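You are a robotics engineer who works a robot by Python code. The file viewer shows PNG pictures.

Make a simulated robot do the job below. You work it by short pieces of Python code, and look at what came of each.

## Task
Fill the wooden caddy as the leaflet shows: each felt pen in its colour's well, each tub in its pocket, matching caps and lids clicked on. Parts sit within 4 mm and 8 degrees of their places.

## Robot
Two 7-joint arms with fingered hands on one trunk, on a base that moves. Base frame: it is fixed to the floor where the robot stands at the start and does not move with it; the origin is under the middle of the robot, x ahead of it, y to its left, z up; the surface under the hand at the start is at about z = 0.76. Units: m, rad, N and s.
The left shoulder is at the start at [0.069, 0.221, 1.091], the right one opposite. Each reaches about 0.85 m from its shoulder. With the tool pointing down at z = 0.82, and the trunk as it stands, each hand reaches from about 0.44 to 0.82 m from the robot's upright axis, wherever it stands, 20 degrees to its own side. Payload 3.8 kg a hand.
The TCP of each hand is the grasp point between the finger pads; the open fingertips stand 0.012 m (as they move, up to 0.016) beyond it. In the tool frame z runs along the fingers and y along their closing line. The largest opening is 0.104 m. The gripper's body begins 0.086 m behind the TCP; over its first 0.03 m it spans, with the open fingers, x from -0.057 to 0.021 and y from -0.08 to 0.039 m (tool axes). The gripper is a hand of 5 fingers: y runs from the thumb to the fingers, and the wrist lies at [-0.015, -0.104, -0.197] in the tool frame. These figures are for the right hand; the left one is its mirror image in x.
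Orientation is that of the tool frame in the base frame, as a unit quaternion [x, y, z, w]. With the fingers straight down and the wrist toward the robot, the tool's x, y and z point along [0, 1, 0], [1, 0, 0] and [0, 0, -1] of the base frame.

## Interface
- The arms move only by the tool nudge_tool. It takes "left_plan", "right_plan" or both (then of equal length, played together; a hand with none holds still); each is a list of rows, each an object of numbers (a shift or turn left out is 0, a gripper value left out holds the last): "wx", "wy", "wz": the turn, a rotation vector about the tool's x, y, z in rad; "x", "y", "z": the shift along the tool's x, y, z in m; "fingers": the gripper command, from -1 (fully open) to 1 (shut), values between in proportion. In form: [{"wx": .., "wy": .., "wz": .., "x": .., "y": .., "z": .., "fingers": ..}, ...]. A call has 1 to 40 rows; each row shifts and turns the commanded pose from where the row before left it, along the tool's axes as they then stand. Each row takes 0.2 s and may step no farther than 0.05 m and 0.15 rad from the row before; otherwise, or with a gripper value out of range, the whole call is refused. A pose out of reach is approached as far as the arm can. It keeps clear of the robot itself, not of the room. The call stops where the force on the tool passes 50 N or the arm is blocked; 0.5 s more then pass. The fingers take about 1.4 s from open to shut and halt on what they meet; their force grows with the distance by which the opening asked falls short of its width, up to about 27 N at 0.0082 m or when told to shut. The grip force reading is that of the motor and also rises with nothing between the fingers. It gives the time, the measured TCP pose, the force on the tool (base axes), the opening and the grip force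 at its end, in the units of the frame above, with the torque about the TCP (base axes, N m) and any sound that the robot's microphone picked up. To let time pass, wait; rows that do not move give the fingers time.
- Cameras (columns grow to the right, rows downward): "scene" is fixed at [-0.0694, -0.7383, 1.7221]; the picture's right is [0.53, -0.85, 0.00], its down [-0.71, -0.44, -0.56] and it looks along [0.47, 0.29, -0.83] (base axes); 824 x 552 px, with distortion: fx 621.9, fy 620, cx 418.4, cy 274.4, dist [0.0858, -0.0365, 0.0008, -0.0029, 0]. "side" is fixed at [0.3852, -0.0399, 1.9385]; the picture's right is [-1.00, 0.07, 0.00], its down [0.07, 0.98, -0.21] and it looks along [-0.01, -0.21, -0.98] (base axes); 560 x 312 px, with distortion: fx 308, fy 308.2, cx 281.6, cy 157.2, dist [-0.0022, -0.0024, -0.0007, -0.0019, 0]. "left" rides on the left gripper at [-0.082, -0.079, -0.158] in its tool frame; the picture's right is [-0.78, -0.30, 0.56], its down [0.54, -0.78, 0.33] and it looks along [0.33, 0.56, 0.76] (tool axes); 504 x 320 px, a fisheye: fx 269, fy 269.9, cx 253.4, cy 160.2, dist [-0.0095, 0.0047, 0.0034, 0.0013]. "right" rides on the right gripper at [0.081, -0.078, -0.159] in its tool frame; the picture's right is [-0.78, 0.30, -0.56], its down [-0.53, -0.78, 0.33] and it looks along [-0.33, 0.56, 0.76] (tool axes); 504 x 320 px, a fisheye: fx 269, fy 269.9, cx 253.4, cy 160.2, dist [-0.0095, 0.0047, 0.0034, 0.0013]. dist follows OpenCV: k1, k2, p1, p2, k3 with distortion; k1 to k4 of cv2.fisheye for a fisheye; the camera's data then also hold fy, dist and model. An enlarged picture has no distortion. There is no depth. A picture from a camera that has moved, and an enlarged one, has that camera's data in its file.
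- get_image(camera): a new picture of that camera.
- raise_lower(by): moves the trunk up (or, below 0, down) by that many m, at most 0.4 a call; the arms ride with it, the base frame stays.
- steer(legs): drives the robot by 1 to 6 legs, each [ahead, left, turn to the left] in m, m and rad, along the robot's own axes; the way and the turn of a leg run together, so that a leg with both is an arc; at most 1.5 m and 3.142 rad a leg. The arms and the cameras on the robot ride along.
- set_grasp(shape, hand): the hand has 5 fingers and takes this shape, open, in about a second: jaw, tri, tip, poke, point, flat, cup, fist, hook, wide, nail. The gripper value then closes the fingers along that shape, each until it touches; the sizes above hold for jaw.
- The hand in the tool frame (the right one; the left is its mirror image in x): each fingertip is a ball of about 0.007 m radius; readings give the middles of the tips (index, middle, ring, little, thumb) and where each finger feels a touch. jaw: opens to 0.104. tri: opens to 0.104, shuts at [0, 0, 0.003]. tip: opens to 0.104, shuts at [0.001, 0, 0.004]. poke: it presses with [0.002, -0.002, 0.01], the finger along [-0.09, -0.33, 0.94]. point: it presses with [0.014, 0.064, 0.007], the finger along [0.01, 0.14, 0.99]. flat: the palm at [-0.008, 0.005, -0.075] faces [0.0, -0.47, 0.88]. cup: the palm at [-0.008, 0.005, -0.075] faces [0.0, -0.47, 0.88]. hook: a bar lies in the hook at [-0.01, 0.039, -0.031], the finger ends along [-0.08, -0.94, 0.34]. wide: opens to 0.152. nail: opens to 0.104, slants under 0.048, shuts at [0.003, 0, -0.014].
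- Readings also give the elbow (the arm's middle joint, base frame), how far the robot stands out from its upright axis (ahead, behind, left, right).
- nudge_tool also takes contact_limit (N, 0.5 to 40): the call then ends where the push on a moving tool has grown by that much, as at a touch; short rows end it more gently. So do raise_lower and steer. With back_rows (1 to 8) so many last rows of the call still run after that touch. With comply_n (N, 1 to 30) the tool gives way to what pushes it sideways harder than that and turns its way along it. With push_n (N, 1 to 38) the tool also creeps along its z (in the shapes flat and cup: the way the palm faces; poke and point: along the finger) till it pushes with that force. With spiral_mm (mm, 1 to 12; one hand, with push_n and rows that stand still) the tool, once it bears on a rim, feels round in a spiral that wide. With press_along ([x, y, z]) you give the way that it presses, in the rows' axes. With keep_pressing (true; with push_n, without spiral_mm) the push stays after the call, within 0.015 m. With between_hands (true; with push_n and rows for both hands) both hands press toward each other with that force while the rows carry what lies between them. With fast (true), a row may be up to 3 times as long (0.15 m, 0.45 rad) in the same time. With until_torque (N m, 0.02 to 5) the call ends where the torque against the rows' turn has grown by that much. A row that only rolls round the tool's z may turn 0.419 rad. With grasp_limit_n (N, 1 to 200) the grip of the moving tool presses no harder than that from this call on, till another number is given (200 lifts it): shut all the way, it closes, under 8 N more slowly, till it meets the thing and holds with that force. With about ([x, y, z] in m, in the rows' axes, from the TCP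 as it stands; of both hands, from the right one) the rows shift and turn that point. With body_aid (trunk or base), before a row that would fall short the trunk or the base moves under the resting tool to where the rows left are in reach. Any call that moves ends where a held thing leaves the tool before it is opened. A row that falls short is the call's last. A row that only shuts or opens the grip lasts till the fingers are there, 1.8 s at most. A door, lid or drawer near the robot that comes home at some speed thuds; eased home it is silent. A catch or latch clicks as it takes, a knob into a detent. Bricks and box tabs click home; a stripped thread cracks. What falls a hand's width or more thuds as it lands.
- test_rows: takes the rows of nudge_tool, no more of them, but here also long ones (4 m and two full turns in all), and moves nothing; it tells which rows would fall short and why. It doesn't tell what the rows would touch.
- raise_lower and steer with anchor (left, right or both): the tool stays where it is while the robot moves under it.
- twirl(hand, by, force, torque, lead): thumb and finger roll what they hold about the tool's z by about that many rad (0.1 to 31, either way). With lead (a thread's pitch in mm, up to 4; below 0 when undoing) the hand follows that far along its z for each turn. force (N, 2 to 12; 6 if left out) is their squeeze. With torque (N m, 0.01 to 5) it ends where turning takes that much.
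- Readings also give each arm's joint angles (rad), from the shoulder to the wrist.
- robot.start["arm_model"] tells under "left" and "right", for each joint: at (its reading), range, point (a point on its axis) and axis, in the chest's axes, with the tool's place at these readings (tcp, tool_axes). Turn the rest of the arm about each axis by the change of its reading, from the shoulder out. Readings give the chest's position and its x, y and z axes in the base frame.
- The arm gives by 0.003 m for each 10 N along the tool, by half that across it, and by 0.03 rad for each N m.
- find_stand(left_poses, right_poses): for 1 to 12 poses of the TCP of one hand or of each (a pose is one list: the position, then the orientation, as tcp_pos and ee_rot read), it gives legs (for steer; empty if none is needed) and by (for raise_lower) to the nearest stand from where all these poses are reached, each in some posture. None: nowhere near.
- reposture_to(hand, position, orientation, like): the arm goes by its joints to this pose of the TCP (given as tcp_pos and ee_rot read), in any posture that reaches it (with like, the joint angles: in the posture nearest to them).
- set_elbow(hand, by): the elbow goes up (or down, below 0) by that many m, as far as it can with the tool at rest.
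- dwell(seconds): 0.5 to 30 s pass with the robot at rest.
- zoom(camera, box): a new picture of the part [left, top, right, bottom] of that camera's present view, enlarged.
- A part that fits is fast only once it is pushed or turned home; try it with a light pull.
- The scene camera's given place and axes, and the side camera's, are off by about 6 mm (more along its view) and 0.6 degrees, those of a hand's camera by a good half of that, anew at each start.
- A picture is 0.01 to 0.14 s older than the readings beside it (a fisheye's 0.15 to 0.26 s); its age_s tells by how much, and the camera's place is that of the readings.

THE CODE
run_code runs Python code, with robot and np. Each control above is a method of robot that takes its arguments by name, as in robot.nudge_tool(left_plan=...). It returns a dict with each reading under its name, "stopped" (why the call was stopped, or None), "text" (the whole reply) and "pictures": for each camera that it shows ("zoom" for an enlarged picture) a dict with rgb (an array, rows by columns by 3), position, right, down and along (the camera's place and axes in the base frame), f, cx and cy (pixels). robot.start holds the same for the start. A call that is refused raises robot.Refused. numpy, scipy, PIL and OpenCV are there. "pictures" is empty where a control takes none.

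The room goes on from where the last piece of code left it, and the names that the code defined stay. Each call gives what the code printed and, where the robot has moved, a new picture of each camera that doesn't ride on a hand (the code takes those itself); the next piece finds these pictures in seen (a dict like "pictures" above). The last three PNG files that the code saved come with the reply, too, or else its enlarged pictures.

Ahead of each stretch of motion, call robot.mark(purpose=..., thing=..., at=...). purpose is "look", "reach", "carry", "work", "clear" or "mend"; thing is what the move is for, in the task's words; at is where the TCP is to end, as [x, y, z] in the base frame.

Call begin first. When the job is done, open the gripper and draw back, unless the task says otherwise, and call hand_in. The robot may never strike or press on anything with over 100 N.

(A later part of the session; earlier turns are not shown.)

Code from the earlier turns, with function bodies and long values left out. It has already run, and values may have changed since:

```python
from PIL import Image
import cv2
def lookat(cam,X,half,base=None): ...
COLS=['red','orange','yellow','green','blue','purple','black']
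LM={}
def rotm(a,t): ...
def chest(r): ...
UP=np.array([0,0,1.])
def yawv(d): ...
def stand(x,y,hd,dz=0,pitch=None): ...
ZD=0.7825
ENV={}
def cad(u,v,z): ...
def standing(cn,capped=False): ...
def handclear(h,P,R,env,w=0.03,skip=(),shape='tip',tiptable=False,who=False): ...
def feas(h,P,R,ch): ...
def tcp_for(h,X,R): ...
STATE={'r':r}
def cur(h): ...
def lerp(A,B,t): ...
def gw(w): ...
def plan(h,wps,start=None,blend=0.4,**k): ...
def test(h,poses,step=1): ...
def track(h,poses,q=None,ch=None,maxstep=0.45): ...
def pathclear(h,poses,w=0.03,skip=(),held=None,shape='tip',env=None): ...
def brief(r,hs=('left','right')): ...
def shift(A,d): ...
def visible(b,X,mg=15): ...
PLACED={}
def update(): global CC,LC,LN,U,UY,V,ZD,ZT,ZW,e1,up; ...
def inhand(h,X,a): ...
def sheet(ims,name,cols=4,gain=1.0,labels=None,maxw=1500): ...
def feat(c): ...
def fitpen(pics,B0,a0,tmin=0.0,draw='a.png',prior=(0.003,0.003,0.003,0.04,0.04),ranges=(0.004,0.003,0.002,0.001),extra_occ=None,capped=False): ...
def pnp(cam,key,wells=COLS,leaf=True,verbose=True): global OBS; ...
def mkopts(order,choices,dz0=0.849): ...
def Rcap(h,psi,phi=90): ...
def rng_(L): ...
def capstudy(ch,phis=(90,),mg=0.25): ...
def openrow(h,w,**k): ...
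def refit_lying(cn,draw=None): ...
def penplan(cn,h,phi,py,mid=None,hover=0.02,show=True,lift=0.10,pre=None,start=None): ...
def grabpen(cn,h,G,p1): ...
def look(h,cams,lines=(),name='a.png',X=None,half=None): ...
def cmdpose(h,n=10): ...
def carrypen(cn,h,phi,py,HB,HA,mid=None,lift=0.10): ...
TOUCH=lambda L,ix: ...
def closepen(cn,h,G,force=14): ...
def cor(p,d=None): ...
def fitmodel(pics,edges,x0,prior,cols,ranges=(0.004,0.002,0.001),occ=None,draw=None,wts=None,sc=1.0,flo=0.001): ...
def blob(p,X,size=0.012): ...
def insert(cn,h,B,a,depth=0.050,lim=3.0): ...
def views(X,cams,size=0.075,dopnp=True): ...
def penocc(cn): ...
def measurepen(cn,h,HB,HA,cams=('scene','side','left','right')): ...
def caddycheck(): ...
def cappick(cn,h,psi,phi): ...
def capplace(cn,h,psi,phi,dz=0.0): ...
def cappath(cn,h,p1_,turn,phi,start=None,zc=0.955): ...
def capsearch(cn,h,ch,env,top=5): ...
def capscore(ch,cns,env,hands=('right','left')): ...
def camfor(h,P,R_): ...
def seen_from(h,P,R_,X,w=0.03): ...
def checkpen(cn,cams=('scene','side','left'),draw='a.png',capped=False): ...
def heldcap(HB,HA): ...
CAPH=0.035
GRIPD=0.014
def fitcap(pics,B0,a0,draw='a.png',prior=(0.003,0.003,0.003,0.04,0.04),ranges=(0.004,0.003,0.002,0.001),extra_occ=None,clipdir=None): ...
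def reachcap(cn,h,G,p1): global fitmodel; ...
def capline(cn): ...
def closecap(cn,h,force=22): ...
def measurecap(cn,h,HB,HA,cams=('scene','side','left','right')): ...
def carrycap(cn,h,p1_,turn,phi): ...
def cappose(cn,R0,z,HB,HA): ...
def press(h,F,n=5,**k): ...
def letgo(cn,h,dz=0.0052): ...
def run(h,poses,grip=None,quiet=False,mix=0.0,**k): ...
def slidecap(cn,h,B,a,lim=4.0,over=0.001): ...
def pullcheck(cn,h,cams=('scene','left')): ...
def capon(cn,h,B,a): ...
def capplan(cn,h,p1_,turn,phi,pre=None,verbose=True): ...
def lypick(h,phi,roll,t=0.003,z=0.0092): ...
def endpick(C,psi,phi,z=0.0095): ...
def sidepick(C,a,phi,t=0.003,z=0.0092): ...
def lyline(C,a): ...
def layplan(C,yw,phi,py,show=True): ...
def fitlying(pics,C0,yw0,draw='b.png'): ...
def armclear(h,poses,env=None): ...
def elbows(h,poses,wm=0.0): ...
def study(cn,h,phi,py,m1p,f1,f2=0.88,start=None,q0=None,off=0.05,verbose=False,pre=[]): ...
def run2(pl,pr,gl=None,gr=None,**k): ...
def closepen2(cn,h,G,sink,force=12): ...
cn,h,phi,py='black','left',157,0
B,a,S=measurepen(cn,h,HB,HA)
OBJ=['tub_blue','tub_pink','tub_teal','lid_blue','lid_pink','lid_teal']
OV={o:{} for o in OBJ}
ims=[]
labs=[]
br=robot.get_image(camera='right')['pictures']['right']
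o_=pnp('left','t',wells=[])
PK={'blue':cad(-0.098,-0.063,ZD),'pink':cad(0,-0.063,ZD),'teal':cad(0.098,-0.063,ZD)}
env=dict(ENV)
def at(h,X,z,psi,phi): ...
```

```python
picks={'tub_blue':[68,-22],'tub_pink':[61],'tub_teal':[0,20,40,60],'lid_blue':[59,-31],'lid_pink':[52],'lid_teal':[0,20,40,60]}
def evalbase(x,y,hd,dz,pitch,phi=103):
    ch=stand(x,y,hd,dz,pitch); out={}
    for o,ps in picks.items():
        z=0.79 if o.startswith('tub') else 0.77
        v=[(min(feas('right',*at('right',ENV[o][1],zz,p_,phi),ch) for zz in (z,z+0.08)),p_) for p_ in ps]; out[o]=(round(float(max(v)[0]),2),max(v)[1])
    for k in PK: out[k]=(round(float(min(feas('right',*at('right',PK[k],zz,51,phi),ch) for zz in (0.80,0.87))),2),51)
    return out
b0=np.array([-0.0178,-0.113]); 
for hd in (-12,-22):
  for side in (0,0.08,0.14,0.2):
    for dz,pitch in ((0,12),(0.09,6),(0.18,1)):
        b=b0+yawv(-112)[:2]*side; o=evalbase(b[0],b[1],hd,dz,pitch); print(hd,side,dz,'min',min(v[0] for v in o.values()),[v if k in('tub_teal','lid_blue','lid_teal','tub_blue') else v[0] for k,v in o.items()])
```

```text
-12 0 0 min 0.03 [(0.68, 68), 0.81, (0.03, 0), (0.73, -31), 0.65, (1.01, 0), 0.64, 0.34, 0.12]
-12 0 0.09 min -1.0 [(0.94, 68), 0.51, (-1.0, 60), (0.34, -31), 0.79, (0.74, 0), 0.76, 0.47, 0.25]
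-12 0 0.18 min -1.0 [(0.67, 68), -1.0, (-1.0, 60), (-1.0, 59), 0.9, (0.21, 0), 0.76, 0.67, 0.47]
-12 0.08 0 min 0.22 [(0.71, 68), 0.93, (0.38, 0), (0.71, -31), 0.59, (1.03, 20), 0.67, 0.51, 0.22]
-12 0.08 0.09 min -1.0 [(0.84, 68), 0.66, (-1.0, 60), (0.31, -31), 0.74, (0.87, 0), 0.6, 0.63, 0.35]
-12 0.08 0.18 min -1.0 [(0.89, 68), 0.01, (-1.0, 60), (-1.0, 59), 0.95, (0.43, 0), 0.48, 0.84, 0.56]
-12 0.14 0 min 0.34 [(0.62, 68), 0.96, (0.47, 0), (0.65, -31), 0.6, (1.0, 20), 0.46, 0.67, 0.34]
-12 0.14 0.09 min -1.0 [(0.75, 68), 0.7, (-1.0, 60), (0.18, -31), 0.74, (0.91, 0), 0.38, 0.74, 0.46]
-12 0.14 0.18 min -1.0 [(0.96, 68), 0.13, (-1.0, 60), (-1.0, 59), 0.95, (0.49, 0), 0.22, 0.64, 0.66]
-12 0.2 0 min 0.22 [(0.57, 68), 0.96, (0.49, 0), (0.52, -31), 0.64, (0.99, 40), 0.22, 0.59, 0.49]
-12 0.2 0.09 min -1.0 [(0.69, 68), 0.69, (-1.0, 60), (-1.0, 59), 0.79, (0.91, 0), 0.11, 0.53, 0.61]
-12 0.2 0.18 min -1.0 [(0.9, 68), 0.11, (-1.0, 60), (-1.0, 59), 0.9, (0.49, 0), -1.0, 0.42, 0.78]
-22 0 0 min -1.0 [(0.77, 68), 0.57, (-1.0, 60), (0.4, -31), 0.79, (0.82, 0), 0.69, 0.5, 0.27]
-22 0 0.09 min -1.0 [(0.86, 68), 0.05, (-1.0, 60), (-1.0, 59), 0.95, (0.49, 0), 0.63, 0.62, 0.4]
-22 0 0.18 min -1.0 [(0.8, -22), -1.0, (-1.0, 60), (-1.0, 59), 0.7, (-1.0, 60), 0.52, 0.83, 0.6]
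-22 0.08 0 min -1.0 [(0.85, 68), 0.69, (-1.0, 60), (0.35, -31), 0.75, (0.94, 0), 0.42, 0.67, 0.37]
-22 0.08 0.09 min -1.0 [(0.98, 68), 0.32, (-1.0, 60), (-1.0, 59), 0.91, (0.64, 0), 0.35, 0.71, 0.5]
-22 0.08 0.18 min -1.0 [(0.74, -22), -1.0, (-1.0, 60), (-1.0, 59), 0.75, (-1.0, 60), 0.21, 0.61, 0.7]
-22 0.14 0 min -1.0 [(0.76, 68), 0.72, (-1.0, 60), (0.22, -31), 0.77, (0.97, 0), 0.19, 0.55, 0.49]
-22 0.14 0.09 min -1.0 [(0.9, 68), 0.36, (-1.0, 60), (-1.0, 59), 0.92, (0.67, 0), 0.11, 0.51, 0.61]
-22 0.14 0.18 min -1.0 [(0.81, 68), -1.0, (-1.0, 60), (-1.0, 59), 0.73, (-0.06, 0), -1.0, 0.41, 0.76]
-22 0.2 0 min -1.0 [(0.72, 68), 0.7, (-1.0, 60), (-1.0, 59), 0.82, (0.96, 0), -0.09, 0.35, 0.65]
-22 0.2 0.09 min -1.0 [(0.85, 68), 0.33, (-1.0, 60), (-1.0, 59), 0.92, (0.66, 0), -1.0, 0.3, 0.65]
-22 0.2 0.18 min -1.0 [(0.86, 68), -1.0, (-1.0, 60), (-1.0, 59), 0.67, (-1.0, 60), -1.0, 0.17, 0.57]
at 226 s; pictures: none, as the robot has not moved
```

```python
h='left'; s=cur(h); back=shift(s,-s[1][:,2]*0.065+UP*0.015)
for X,psi,ph in [((0.48,0.14,0.89),-75,90),((0.50,0.14,0.88),-70,80),((0.50,0.12,0.88),-60,90),((0.52,0.12,0.88),-85,90)]:
    Pk=(np.array(X),Rcap(h,psi,ph)); m1=(np.array([0.44,-0.19,0.925]),lerp(s,Pk,0.42)[1]); p=plan(h,[back,m1,Pk]); q,m=track(h,p)
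    print(X,psi,ph,len(p),np.round([m.min(),m[-1]],2) if q is not None else None,test(h,p)[:50],min(pathclear(h,p[1:],0.03)),np.round(elbows(h,p,0.1)[-1],2) if q is not None else '')
    Pu=shift(Pk,UP*0.18); cp=Pu[0]+Pu[1]@np.array([-0.082,-0.079,-0.158])
    for W_ in (LM['well_blue']+UP*0.07,LM['well_black']+UP*0.07):
        d=Pu[1].T@(W_-cp); d/=np.linalg.norm(d); print('    view right/down deg',np.degrees(np.arctan2([d@np.array([-0.78,-0.30,0.56]),d@np.array([0.54,-0.78,0.33])],d@np.array([0.33,0.56,0.76]))).round())
```

```text
(0.48, 0.14, 0.89) -75 90 18 [0.08 0.23] every row is in reach (22, 'pen_black') [ 0.17  0.35  1.   -0.3   0.57]
    view right/down deg [  9. -32.]
    view right/down deg [ 13. -37.]
(0.5, 0.14, 0.88) -70 80 18 [0.12 0.27] every row is in reach (22, 'pen_black') [ 0.2   0.36  1.09 -0.28  0.69]
    view right/down deg [ 13. -31.]
    view right/down deg [ 17. -36.]
(0.5, 0.12, 0.88) -60 90 17 [0.07 0.35] every row is in reach (23, 'pen_black') [ 0.17  0.36  1.01 -0.3   0.54]
    view right/down deg [ 24. -37.]
    view right/down deg [ 30. -43.]
(0.52, 0.12, 0.88) -85 90 17 [0.12 0.26] every row is in reach (23, 'pen_black') [ 0.22  0.35  1.09 -0.25  0.72]
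    view right/down deg [  5. -30.]
    view right/down deg [  8. -35.]
at 226 s; pictures: scene, side
```

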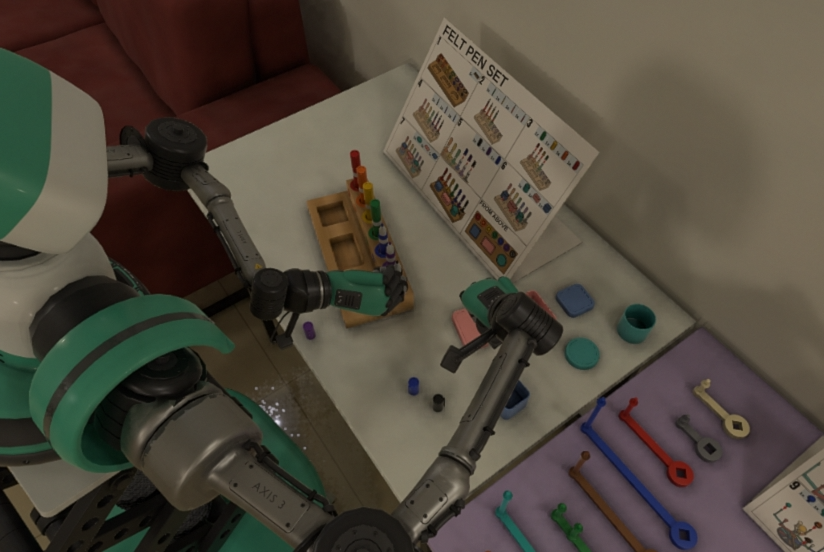

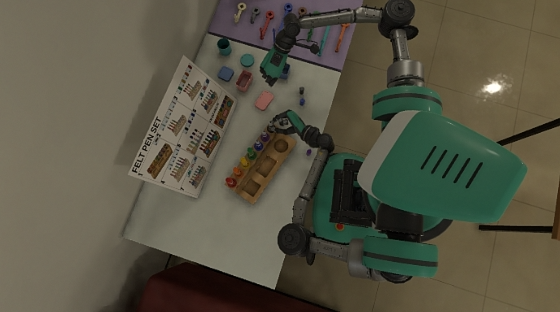

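```python
for X,psi,ph,pit in [((0.54,0.13,0.88),-80,90,20),((0.56,0.14,0.88),-85,95,22),((0.56,0.13,0.88),-70,105,22)]:
    Pk=(np.array(X),Rcap(h,psi,ph)@rotm(np.array([1.,0,0]),np.radians(-pit))); m1=(np.array([0.46,-0.17,0.925]),lerp(s,Pk,0.38)[1]); p=plan(h,[back,m1,Pk]); q,m=track(h,p)
    print(X,psi,ph,len(p),np.round(m,2) if q is not None else None,test(h,p)[:50],min(pathclear(h,p[1:],0.03)),np.round(elbows(h,p,0.1)[-1],2) if q is not None else '')
    Pu=shift(Pk,UP*0.18); cp=Pu[0]+Pu[1]@np.array([-0.082,-0.079,-0.158]); print(np.round(Pk[1][:,2],2))
    for W_ in (LM['well_blue']+UP*0.07,LM['well_black']+UP*0.07):
        d=Pu[1].T@(W_-cp); d/=np.linalg.norm(d); print('    view right/down deg',np.degrees(np.arctan2([d@np.array([-0.78,-0.30,0.56]),d@np.array([0.54,-0.78,0.33])],d@np.array([0.33,0.56,0.76]))).round())
print(pathclear(h,p,0.03))
```

```text
(0.54, 0.13, 0.88) -80 90 18 [0.45 0.42 0.46 0.33 0.23 0.16 0.11 0.08 0.08 0.11 0.17 0.24 0.34 0.47 0.56 0.48 0.42 0.4 ] every row is in reach (22, 'pen_black') [ 0.2   0.35  1.04 -0.27  0.52]
[ 0.06 -0.34 -0.94]
    view right/down deg [ 19. -21.]
    view right/down deg [ 22. -26.]
(0.56, 0.14, 0.88) -85 95 18 [0.46 0.42 0.45 0.32 0.22 0.15 0.1  0.08 0.09 0.13 0.2  0.29 0.41 0.54 0.55 0.46 0.39 0.37] every row is in reach (23, 'pen_black') [ 0.22  0.35  1.07 -0.25  0.29]
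[ 0.11 -0.37 -0.92]
    view right/down deg [ 19. -21.]
    view right/down deg [ 21. -26.]
(0.56, 0.13, 0.88) -70 105 18 [0.45 0.42 0.46 0.33 0.23 0.15 0.09 0.06 0.04 0.05 0.09 0.14 0.23 0.33 0.45 0.59 0.69 0.67] every row is in reach (23, 'pen_black') [ 0.16  0.35  0.98 -0.31  0.74]
[ 0.35 -0.27 -0.9 ]
    view right/down deg [ 30. -33.]
    view right/down deg [ 33. -39.]
[(6, 'pen_black'), (23, 'pen_black'), (30, 'pen_black'), (32, 'pen_black'), (39, 'pen_purple'), (47, 'pen_blue'), (50, 'pen_green'), (60, 'pen_yellow'), (70, 'pen_orange'), (81, 'pen_red'), (93, 'pen_red'), (116, 'pen_red'), (137, 'table'), (131, 'table'), (125, 'table'), (120, 'table'), (115, 'table'), (114, 'table')]
at 226 s; pictures: scene, side
```

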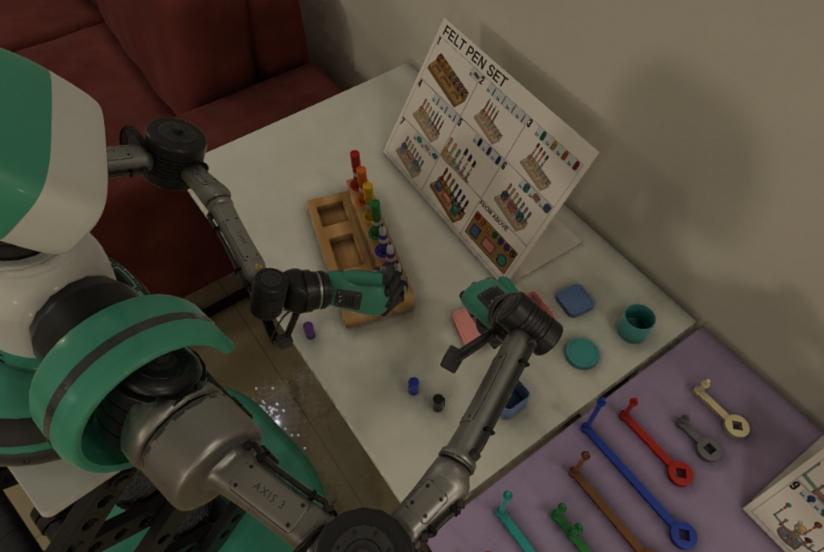

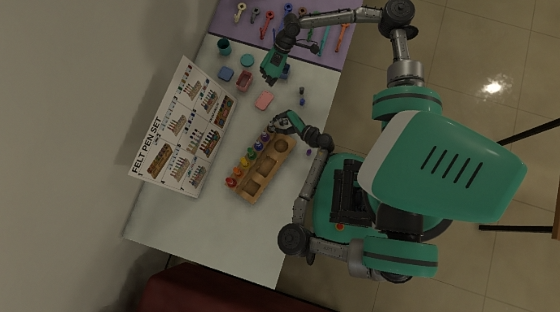

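```python
Pk=(np.array([0.55,0.13,0.88]),Rcap(h,-80,88)@rotm(np.array([1.,0,0]),np.radians(-20)))
robot.mark(purpose='clear',thing='black felt pen',at=list(map(float,Pk[0])))
r=openrow(h,0.030); s=cur(h); back=shift(s,-s[1][:,2]*0.065+UP*0.015)
m1=(np.array([0.47,-0.17,0.93]),lerp(s,Pk,0.5)[1]); p=plan(h,[back,m1,Pk]); q,m=track(h,p); c=pathclear(h,p,0.03); print(np.round(m,2),c,test(h,p))
assert min(c[1:])[0]>15 and test(h,p).startswith('every')
r=run(h,p); assert not r['stopped']
Gc=cappick('blue','right',40,90)
robot.mark(purpose='reach',thing='blue cap',at=list(map(float,Gc[0])))
r=robot.raise_lower(by=0.18,anchor='right'); STATE['r']=r; brief(r); print(chest(r))
for c_ in ('blue','purple','black'): checkpen(c_,cams=('scene','side','left','right'),draw='pen_%s.png'%c_)
```

```text
[0.45 0.42 0.45 0.33 0.24 0.18 0.15 0.14 0.16 0.2  0.26 0.34 0.44 0.56 0.53 0.46 0.4  0.38] [(6, 'pen_black'), (23, 'pen_black'), (29, 'pen_black'), (31, 'pen_black'), (37, 'pen_purple'), (44, 'pen_blue'), (46, 'pen_green'), (55, 'pen_yellow'), (65, 'pen_orange'), (77, 'pen_red'), (90, 'pen_red'), (114, 'pen_red'), (138, 'deck'), (135, 'table'), (129, 'table'), (122, 'table'), (117, 'table'), (116, 'table')] every row is in reach
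t 231.9 stopped: None
left [0.5521, 0.1293, 0.8785] [0.98, 0.089, -0.002, 0.178] F [0.0, -0.4, -0.7] T [0.02, 0.0, -0.02] w 0.0279 gf 0.0 q [1.213, 1.403, -1.105, 1.461, 2.489, -1.18, -1.396] tips [0.0003, 0.0219, 0.0042] [-0.0003, -0.0234, 0.0031]
  > left joints allow a turn about the tool's z of: [1.92, -3.84]
C-M before [-0.2106  0.0435  1.9598] err mm [ 2.1 -0.7 -1.5] deg [-0.4109 -0.0315  0.0254]
t 235.3 stopped: None
left [0.5517, 0.1292, 1.0585] [0.98, 0.089, -0.002, 0.178] F [-0.2, 0.1, -0.1] T [0.03, 0.0, 0.02] w 0.0279 gf 0.0 q [0.723, 1.025, -0.433, 1.216, 2.026, -1.431, -1.26] tips [0.0003, 0.0219, 0.0042] [-0.0003, -0.0234, 0.0031]
right [0.3802, -0.5694, 0.8691] [0.26, 0.962, -0.023, 0.081] F [0.0, 0.1, 0.2] T [-0.01, 0.01, -0.02] w 0.0327 gf 0.0 q [0.901, 1.166, -1.264, 1.344, 2.065, -0.831, -1.513] tips [0.0006, 0.0231, 0.0038] [-0.0004, -0.0245, 0.0029]
(array([-0.0415, -0.1119,  1.2811]), array([[ 0.9783,  0.205 ,  0.0298],
       [-0.2049,  0.9788, -0.0062],
       [-0.0304, -0.    ,  0.9995]]))
left 20 true-read at TCP mm [-0.6893  0.9593 -0.8055] rot deg [-0.0772 -0.0722 -0.0286] rms 0.160950696629556
right 19 true-read at TCP mm [-1.014  -1.9066 -0.4542] rot deg [-0.0165  0.0137 -0.0476] rms 0.16673957223237537
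pen fit n {'scene': 48, 'side': 57, 'left': 67, 'right': 9} inl 0.82 float {'left': [-0.0, 0.0, 0.2], 'right': [-0.2, 0.1, 0.0]} butt [ 0.4548 -0.3254  0.7695] axis [ 0.0043 -0.015   0.9999]
blue butt rel well [ -0.8692   1.0519 -45.9734] nib rel well [-0.3375 -0.8132 78.5115] tilt 0.8925651665090828
left 20 true-read at TCP mm [-0.6885  0.9572 -0.8045] rot deg [-0.077  -0.0721 -0.0286] rms 0.16020833427111622
right 19 true-read at TCP mm [-1.0177 -1.9054 -0.4528] rot deg [-0.0166  0.0139 -0.048 ] rms 0.16695437493346174
pen fit n {'scene': 52, 'side': 37, 'left': 64, 'right': 15} inl 0.82 float {'left': [-0.0, 0.1, 0.1], 'right': [0.1, 0.1, 0.3]} butt [ 0.4287 -0.36    0.7699] axis [0.0073 0.0045 1.    ]
purple butt rel well [ -0.7221  -0.8349 -45.5361] nib rel well [ 0.1859 -0.2761 78.9593] tilt 0.49067685000172
left 20 true-read at TCP mm [-0.6926  0.9594 -0.8038] rot deg [-0.077  -0.0723 -0.0283] rms 0.16043983469160147
right 19 true-read at TCP mm [-1.0155 -1.9066 -0.4535] rot deg [-0.0166  0.0137 -0.0477] rms 0.1672244704751486
pen fit n {'scene': 64, 'side': 45, 'left': 66, 'right': 67} inl 0.73 float {'left': [0.2, 0.1, -0.1], 'right': [-0.3, -0.2, 0.0]} butt [ 0.4023 -0.3931  0.7698] axis [0.005  0.0037 1.    ]
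black butt rel well [ -0.7603  -1.1896 -45.6663] nib rel well [-0.1412 -0.7292 78.8313] tilt 0.35506822188885945
at 235 s; pictures: scene, side, pen_blue.png, pen_purple.png, pen_black.png
```

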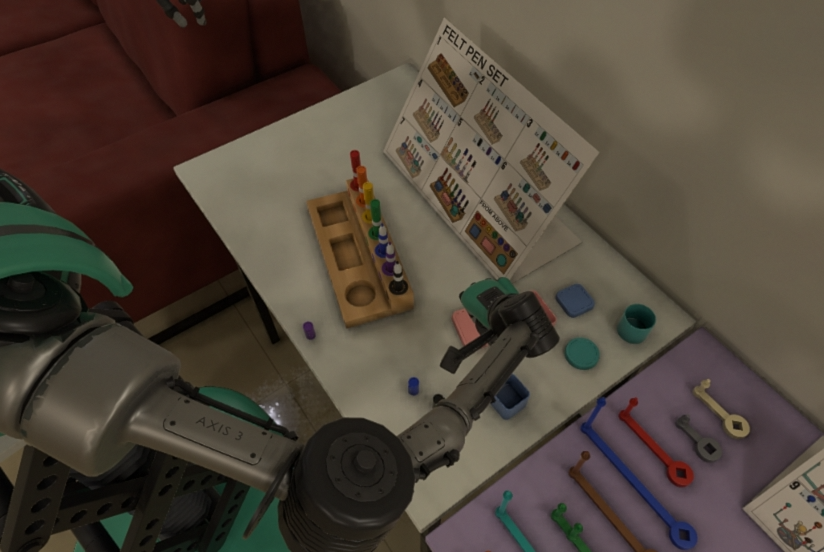

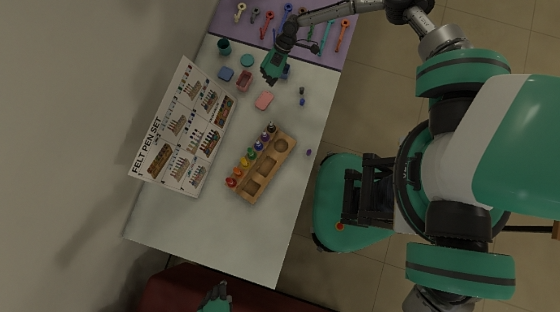

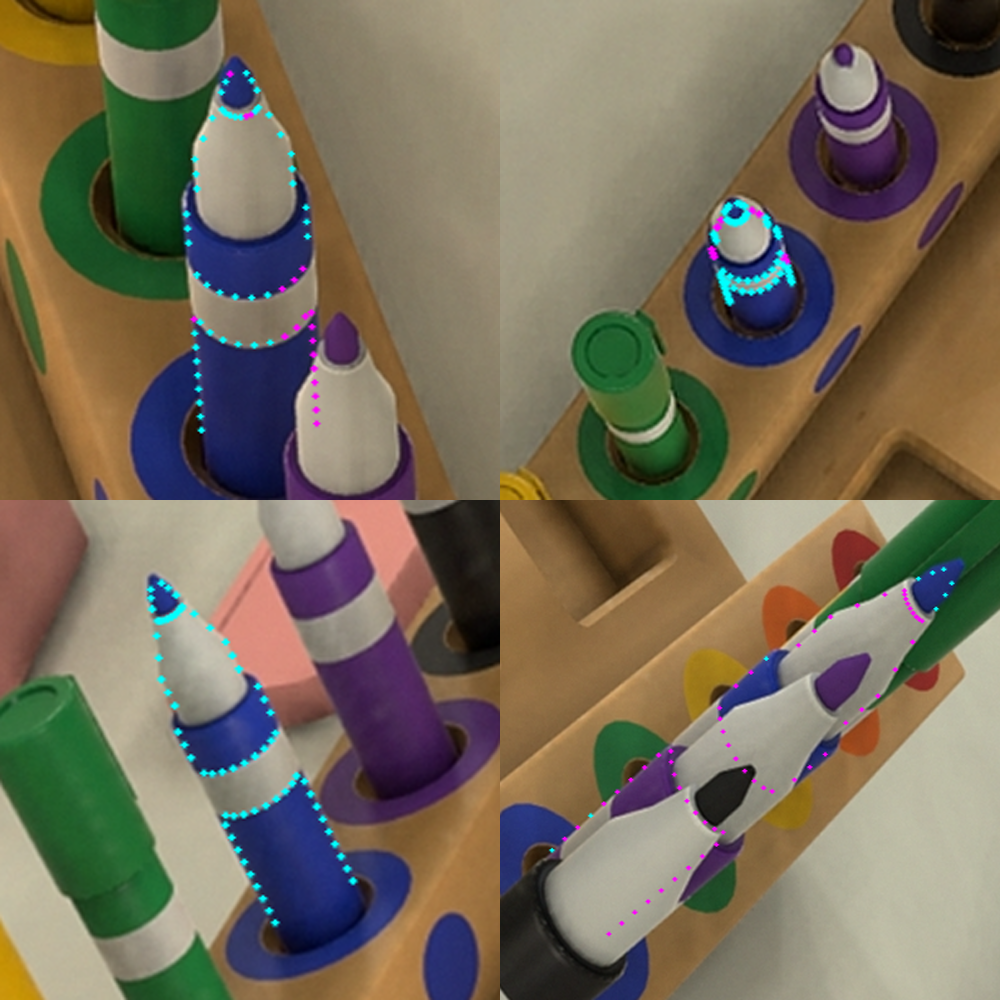

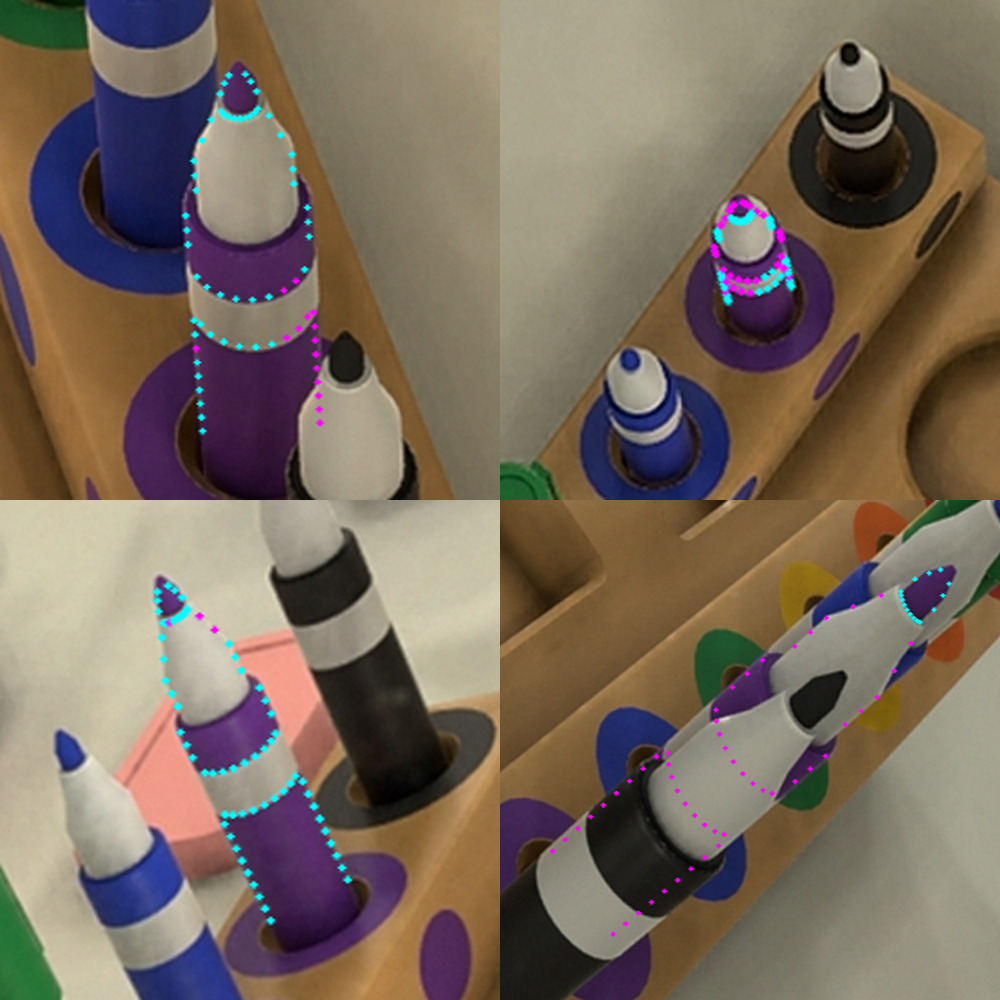

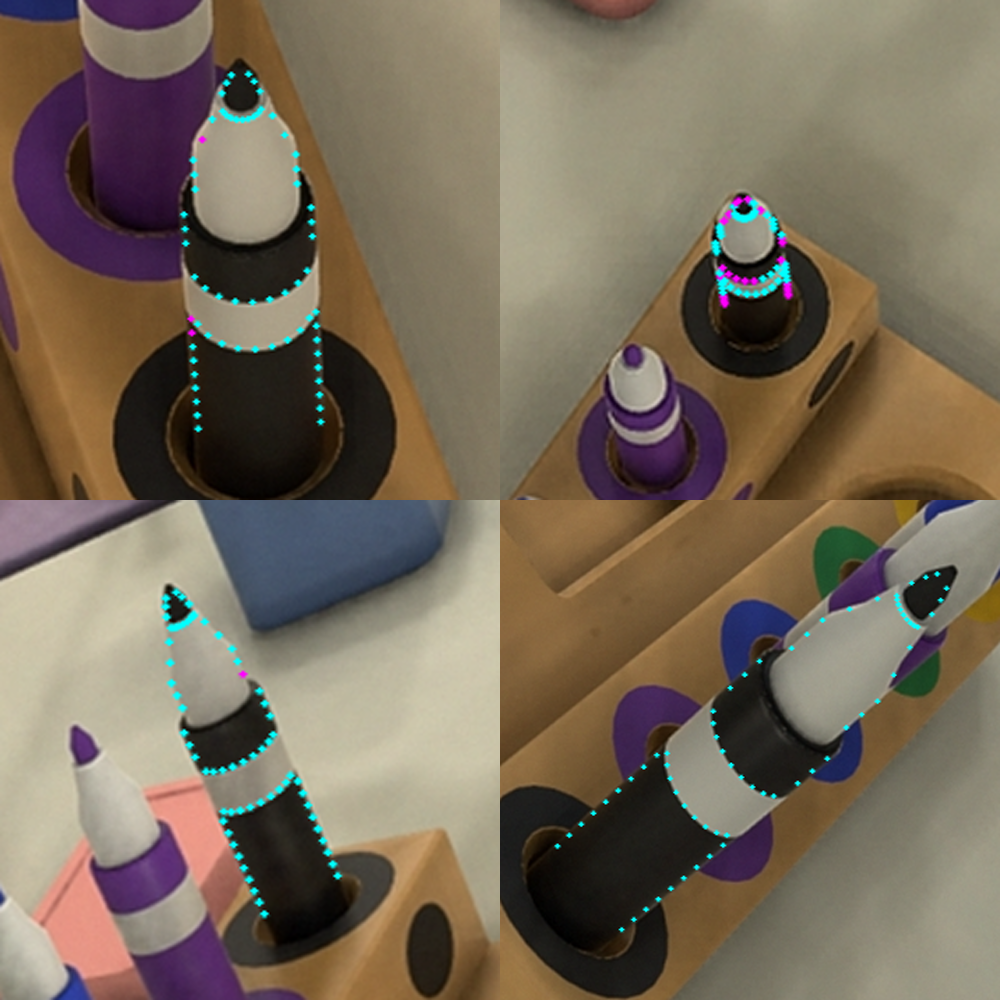

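```python
h='right'
for c_ in ('blue','purple','black'):
    X=LM['cap_'+c_]; S=views(X-UP*0.017,('scene','side'),0.04,dopnp=False)
    B,a=fitcap(S,X-UP*CAPH,UP.copy(),draw='cap_%s.png'%c_,prior=(0.002,0.002,0.0003,0.002,0.002),ranges=(0.002,0.001,0.001)); print(c_,'moved',(B+UP*CAPH-X)*1000)
G,E,p1,p2=capplan('blue',h,40,63,90)
```

```text
cap fit n {'scene': 50, 'side': 41} inl 0.82 float {} rim [ 0.2737 -0.5052  0.7604] axis [ 0.0016 -0.001   1.    ]
blue moved [-0.0638  0.4131 -0.0798]
cap fit n {'scene': 50, 'side': 45} inl 0.97 float {} rim [ 0.2656 -0.2966  0.7603] axis [ 0.0001 -0.0004  1.    ]
purple moved [-0.1018  0.057  -0.1216]
cap fit n {'scene': 0, 'side': 48} inl 0.77 float {} rim [ 0.2706 -0.5541  0.7605] axis [ 0.0007 -0.0014  1.    ]
black moved [0.3864 0.3154 0.0191]
7 13 every row is in reach | every row is in reach
[0.81 0.89 0.83 0.71 0.74 0.82 0.85 0.82 0.74 0.67 0.67 0.71 0.76 0.84 0.86 0.74 0.68 0.6  0.58 0.59 0.57]
reach [(68, 'tub_blue'), (69, 'tub_blue'), (61, 'cap_black'), (52, 'cap_black')] (17, 'cap_black')
carry (19, 'held:pen_black')
end [(8, 'pen_green')]
at 235 s; pictures: scene, side, cap_blue.png, cap_purple.png, cap_black.png
```

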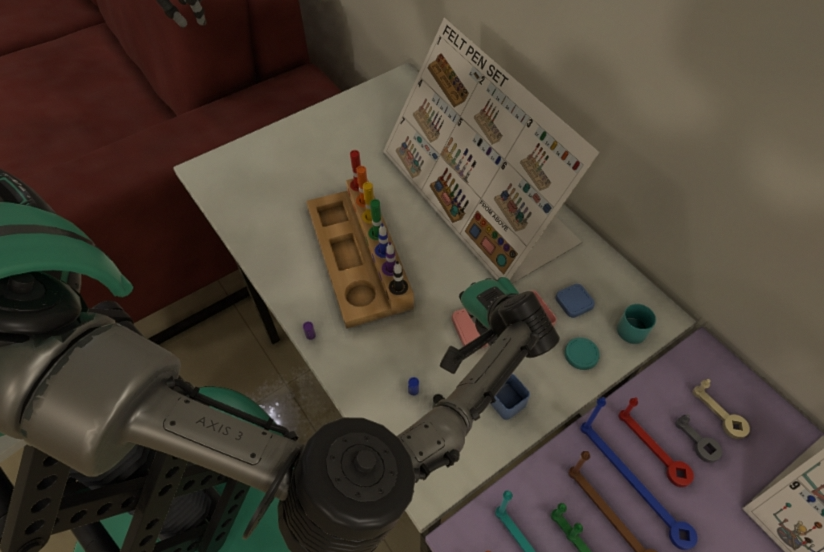

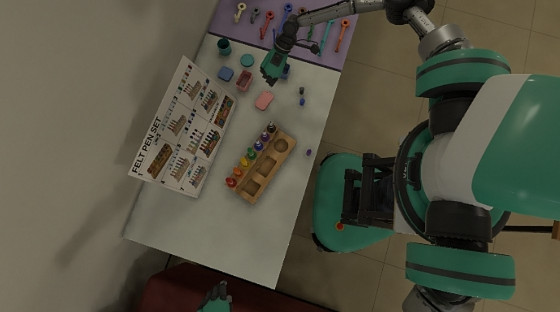

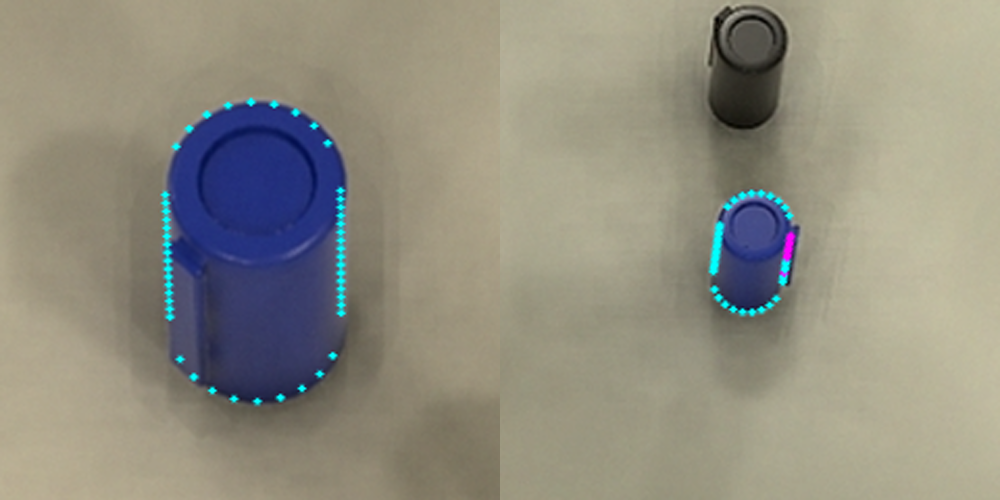

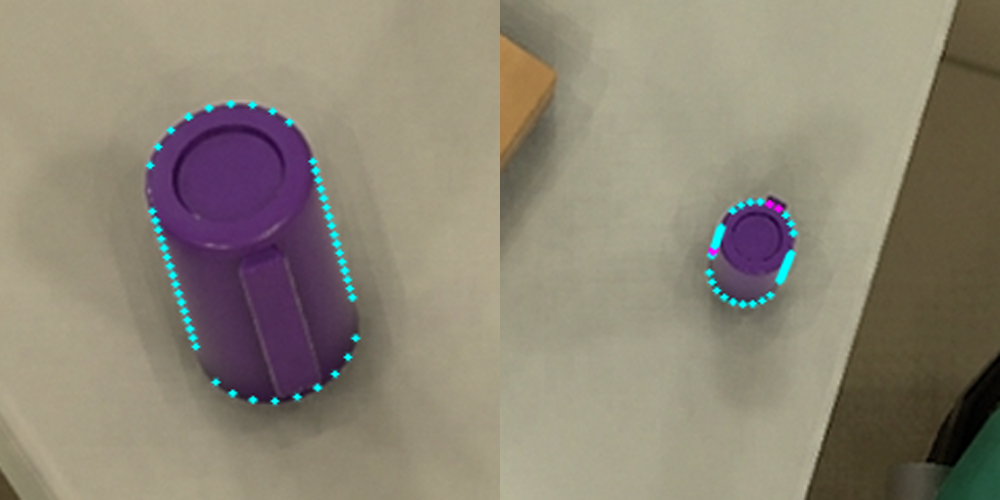

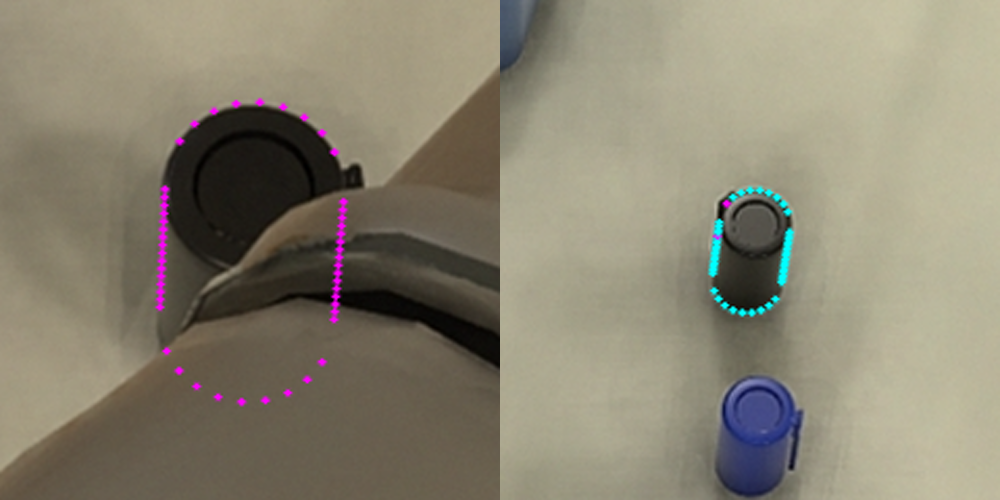

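```python
cn='blue'
robot.mark(purpose='reach',thing='blue cap',at=list(map(float,G[0])))
r=run(h,p1,grip=gw(0.032))
def capoff(cn,h):
    P,R_=cur(h); t=np.array(STATE['r'][h+'_fingertips']); C=cmdpose(h,8); X=LM['cap_'+cn]-UP*GRIPD
    print('cap in tool (measured)',R_.T@(X-P)*1000,'(commanded)',R_.T@(X-C)*1000,'tips mid',t[[0,4]].mean(0)*1000)
capoff(cn,h)
S=look(h,['scene','side','right'],capline(cn))
```

```text
t 237.7 stopped: None
right [0.2752, -0.5041, 0.7846] [0.423, 0.906, 0.0, 0.0] F [-0.7, 0.3, 1.5] T [0.03, -0.05, -0.01] w 0.0327 gf 0.0 q [0.642, 1.309, -1.372, 1.667, 1.976, -0.379, -1.093] tips [0.0006, 0.0231, 0.0038] [-0.0004, -0.0245, 0.0029]
  > right joints allow a turn about the tool's z of: [0.0, -2.618]
C-M before [ 0.305  -0.4028  1.1993] err mm [1.009  1.5665 0.1511] deg [-0.     -0.     -0.0546]
cap in tool (measured) [-0.2534 -2.0796  3.1511] (commanded) [ 0.5383 -0.3844  2.6936] tips mid [ 0.1  -0.7   3.35]
at 238 s; pictures: scene, side, a.png
```

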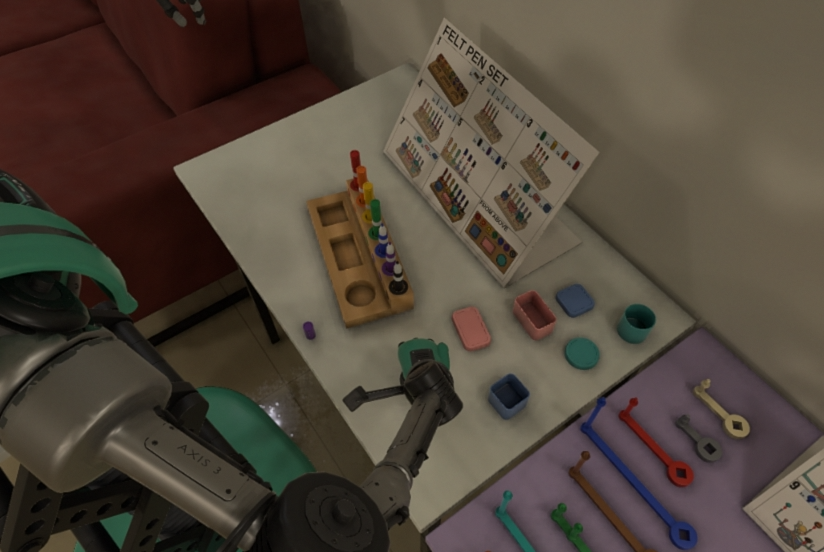

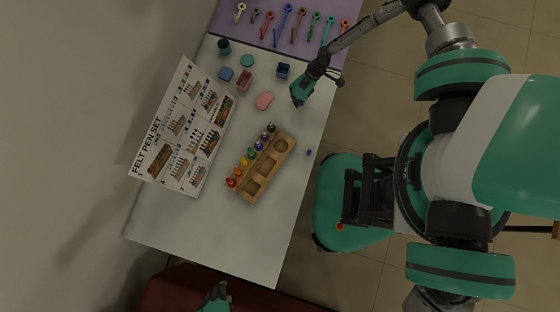

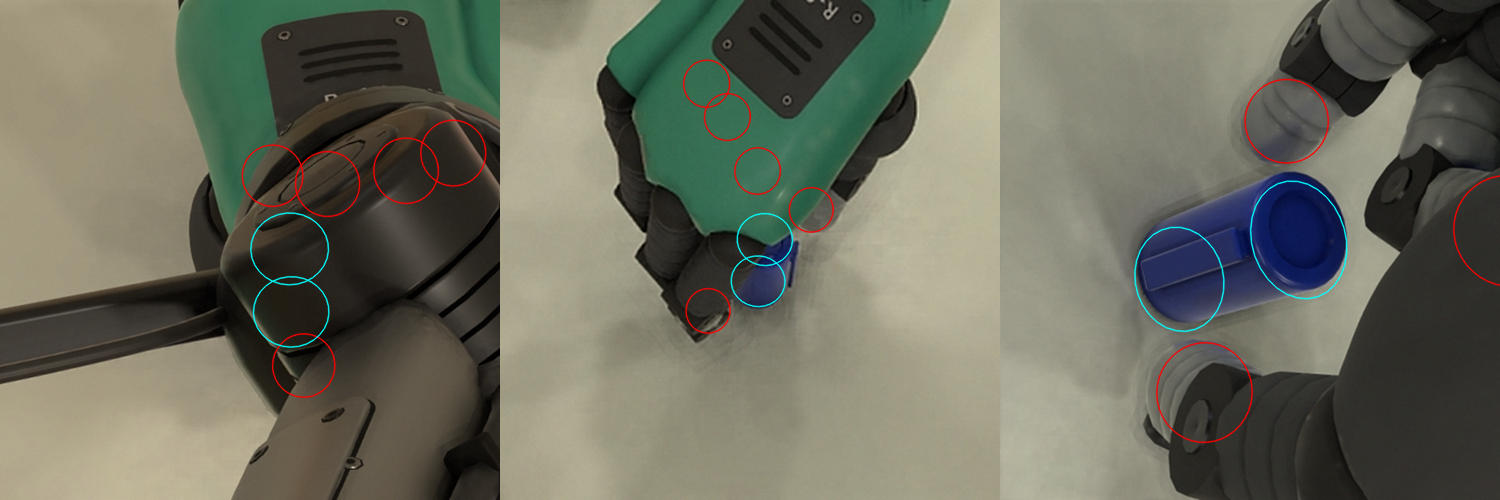

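```python
for o in OBJ:
    X=ENV[o][1]
    for c in ('scene','side'):
        b=robot.get_image(camera=c)['pictures'][c]; OV[o][c]=lookat(c,X,{'scene':46,'side':26}[c],b)
def closecap2(cn,h,force=17):
    r=robot.nudge_tool(**{h+'_plan':[dict(fingers=1.0),dict(z=0.0)]},grasp_limit_n=force); STATE['r']=r; brief(r,(h,))
    t=r[h+'_fingertips']; sep=t[0][1]-t[4][1]; print('tip separation',sep); assert 0.021<sep<0.032
    HB,HA=inhand(h,LM['cap_'+cn]-UP*CAPH,UP); HB[1]=(t[0][1]+t[4][1])/2; return HB,HA
HB,HA=closecap2(cn,h); print(HB)
P,R_=cur(h); X=P+R_@HB; th=np.linspace(0,6.3,30); c=np.c_[np.cos(th),np.sin(th),0*th]*0.00875
S=look(h,['side','right'],[X+c,X+c+UP*CAPH])
```

```text
t 239.2 stopped: None
right [0.2753, -0.5042, 0.7846] [0.422, 0.907, 0.001, 0.0] F [-1.0, 0.2, 0.2] T [-0.02, -0.01, 0.0] w 0.0115 gf 17.2 q [0.644, 1.311, -1.372, 1.667, 1.976, -0.379, -1.093] tips [0.0024, 0.01, 0.0036] [-0.001, -0.0157, 0.0026]
  > left_mean force: [-0.09, 0.09, -0.12]
  > right_mean force: [0.25, -0.11, 0.14]
  > right_touch: [[0.0024, 0.0053, 0.0044], -, -, -, [-0.0002, -0.0108, 0.0035]]
  > right joints allow a turn about the tool's z of: [0.0, -2.618]
tip separation 0.0257
[-0.0001 -0.0028  0.0241]
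at 239 s; pictures: scene, side, a.png
```

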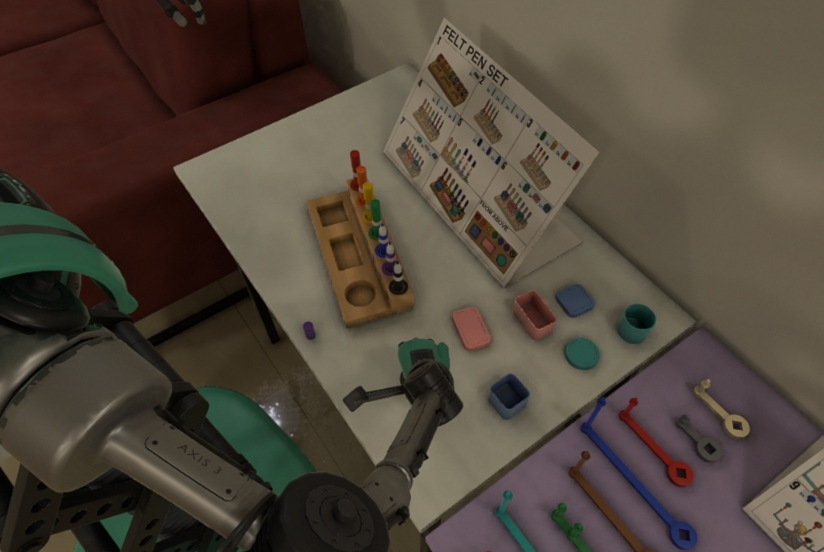

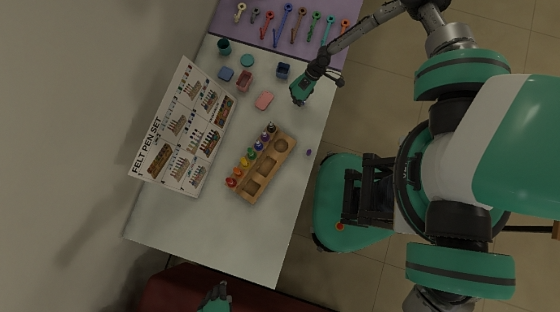

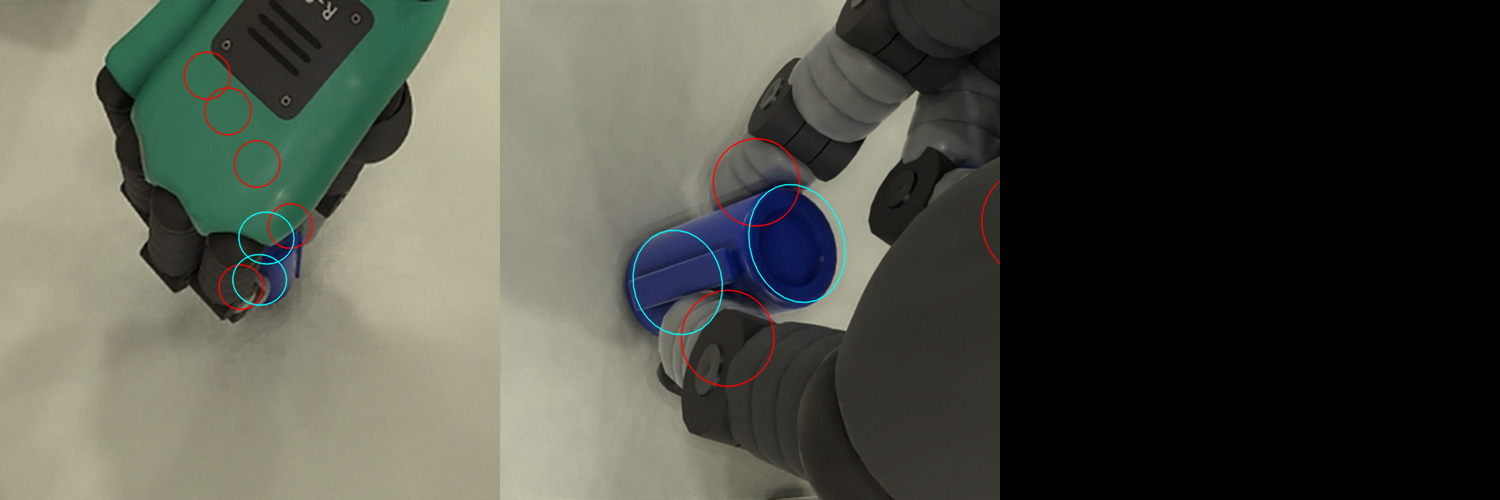

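```python
r=carrycap(cn,h,40,63,90)
assert not r['stopped']
B,a,S=measurecap(cn,h,HB,HA)
```

```text
every row is in reach
t 242.3 stopped: None
right [0.4552, -0.3263, 0.9268] [-0.109, 0.994, -0.002, 0.001] F [0.2, -0.1, 0.5] T [0.01, -0.02, -0.03] w 0.0093 gf 17.1 q [1.19, 0.48, -1.314, 1.021, 1.878, -1.403, -1.583] tips [0.0016, 0.0113, 0.0039] [0.0026, -0.0155, 0.0032]
  > right_touch: [[0.0013, 0.0071, 0.004], -, -, -, [0.0007, -0.0103, 0.0025]]
  > right joints allow a turn about the tool's z of: [4.538, -0.873]
C-M before [-1.2771 -1.2622 -0.3092] err mm [-0.7166 -0.2007  1.6511] deg [-0.2147 -0.1398 -0.4841]
left 20 true-read at TCP mm [-0.0579  1.0826 -1.8716] rot deg [-0.0635  0.0889 -0.0638] rms 0.152830903140959
too few 1
cap fit n {'scene': 13, 'side': 0, 'left': 29, 'right': 34} inl 0.96 float {'left': [-0.1, 0.0, -0.1], 'right': [0.4, -0.3, 0.7]} rim [ 0.4571 -0.329   0.9017] axis [-0.017   0.0574  0.9982]
rim-nib [ 1.7288 -1.7477  7.7024] tilt 3.4291018272058604 vs predicted [ 1.0826  0.1254 -1.0061]
at 242 s; pictures: scene, side, a.png
```

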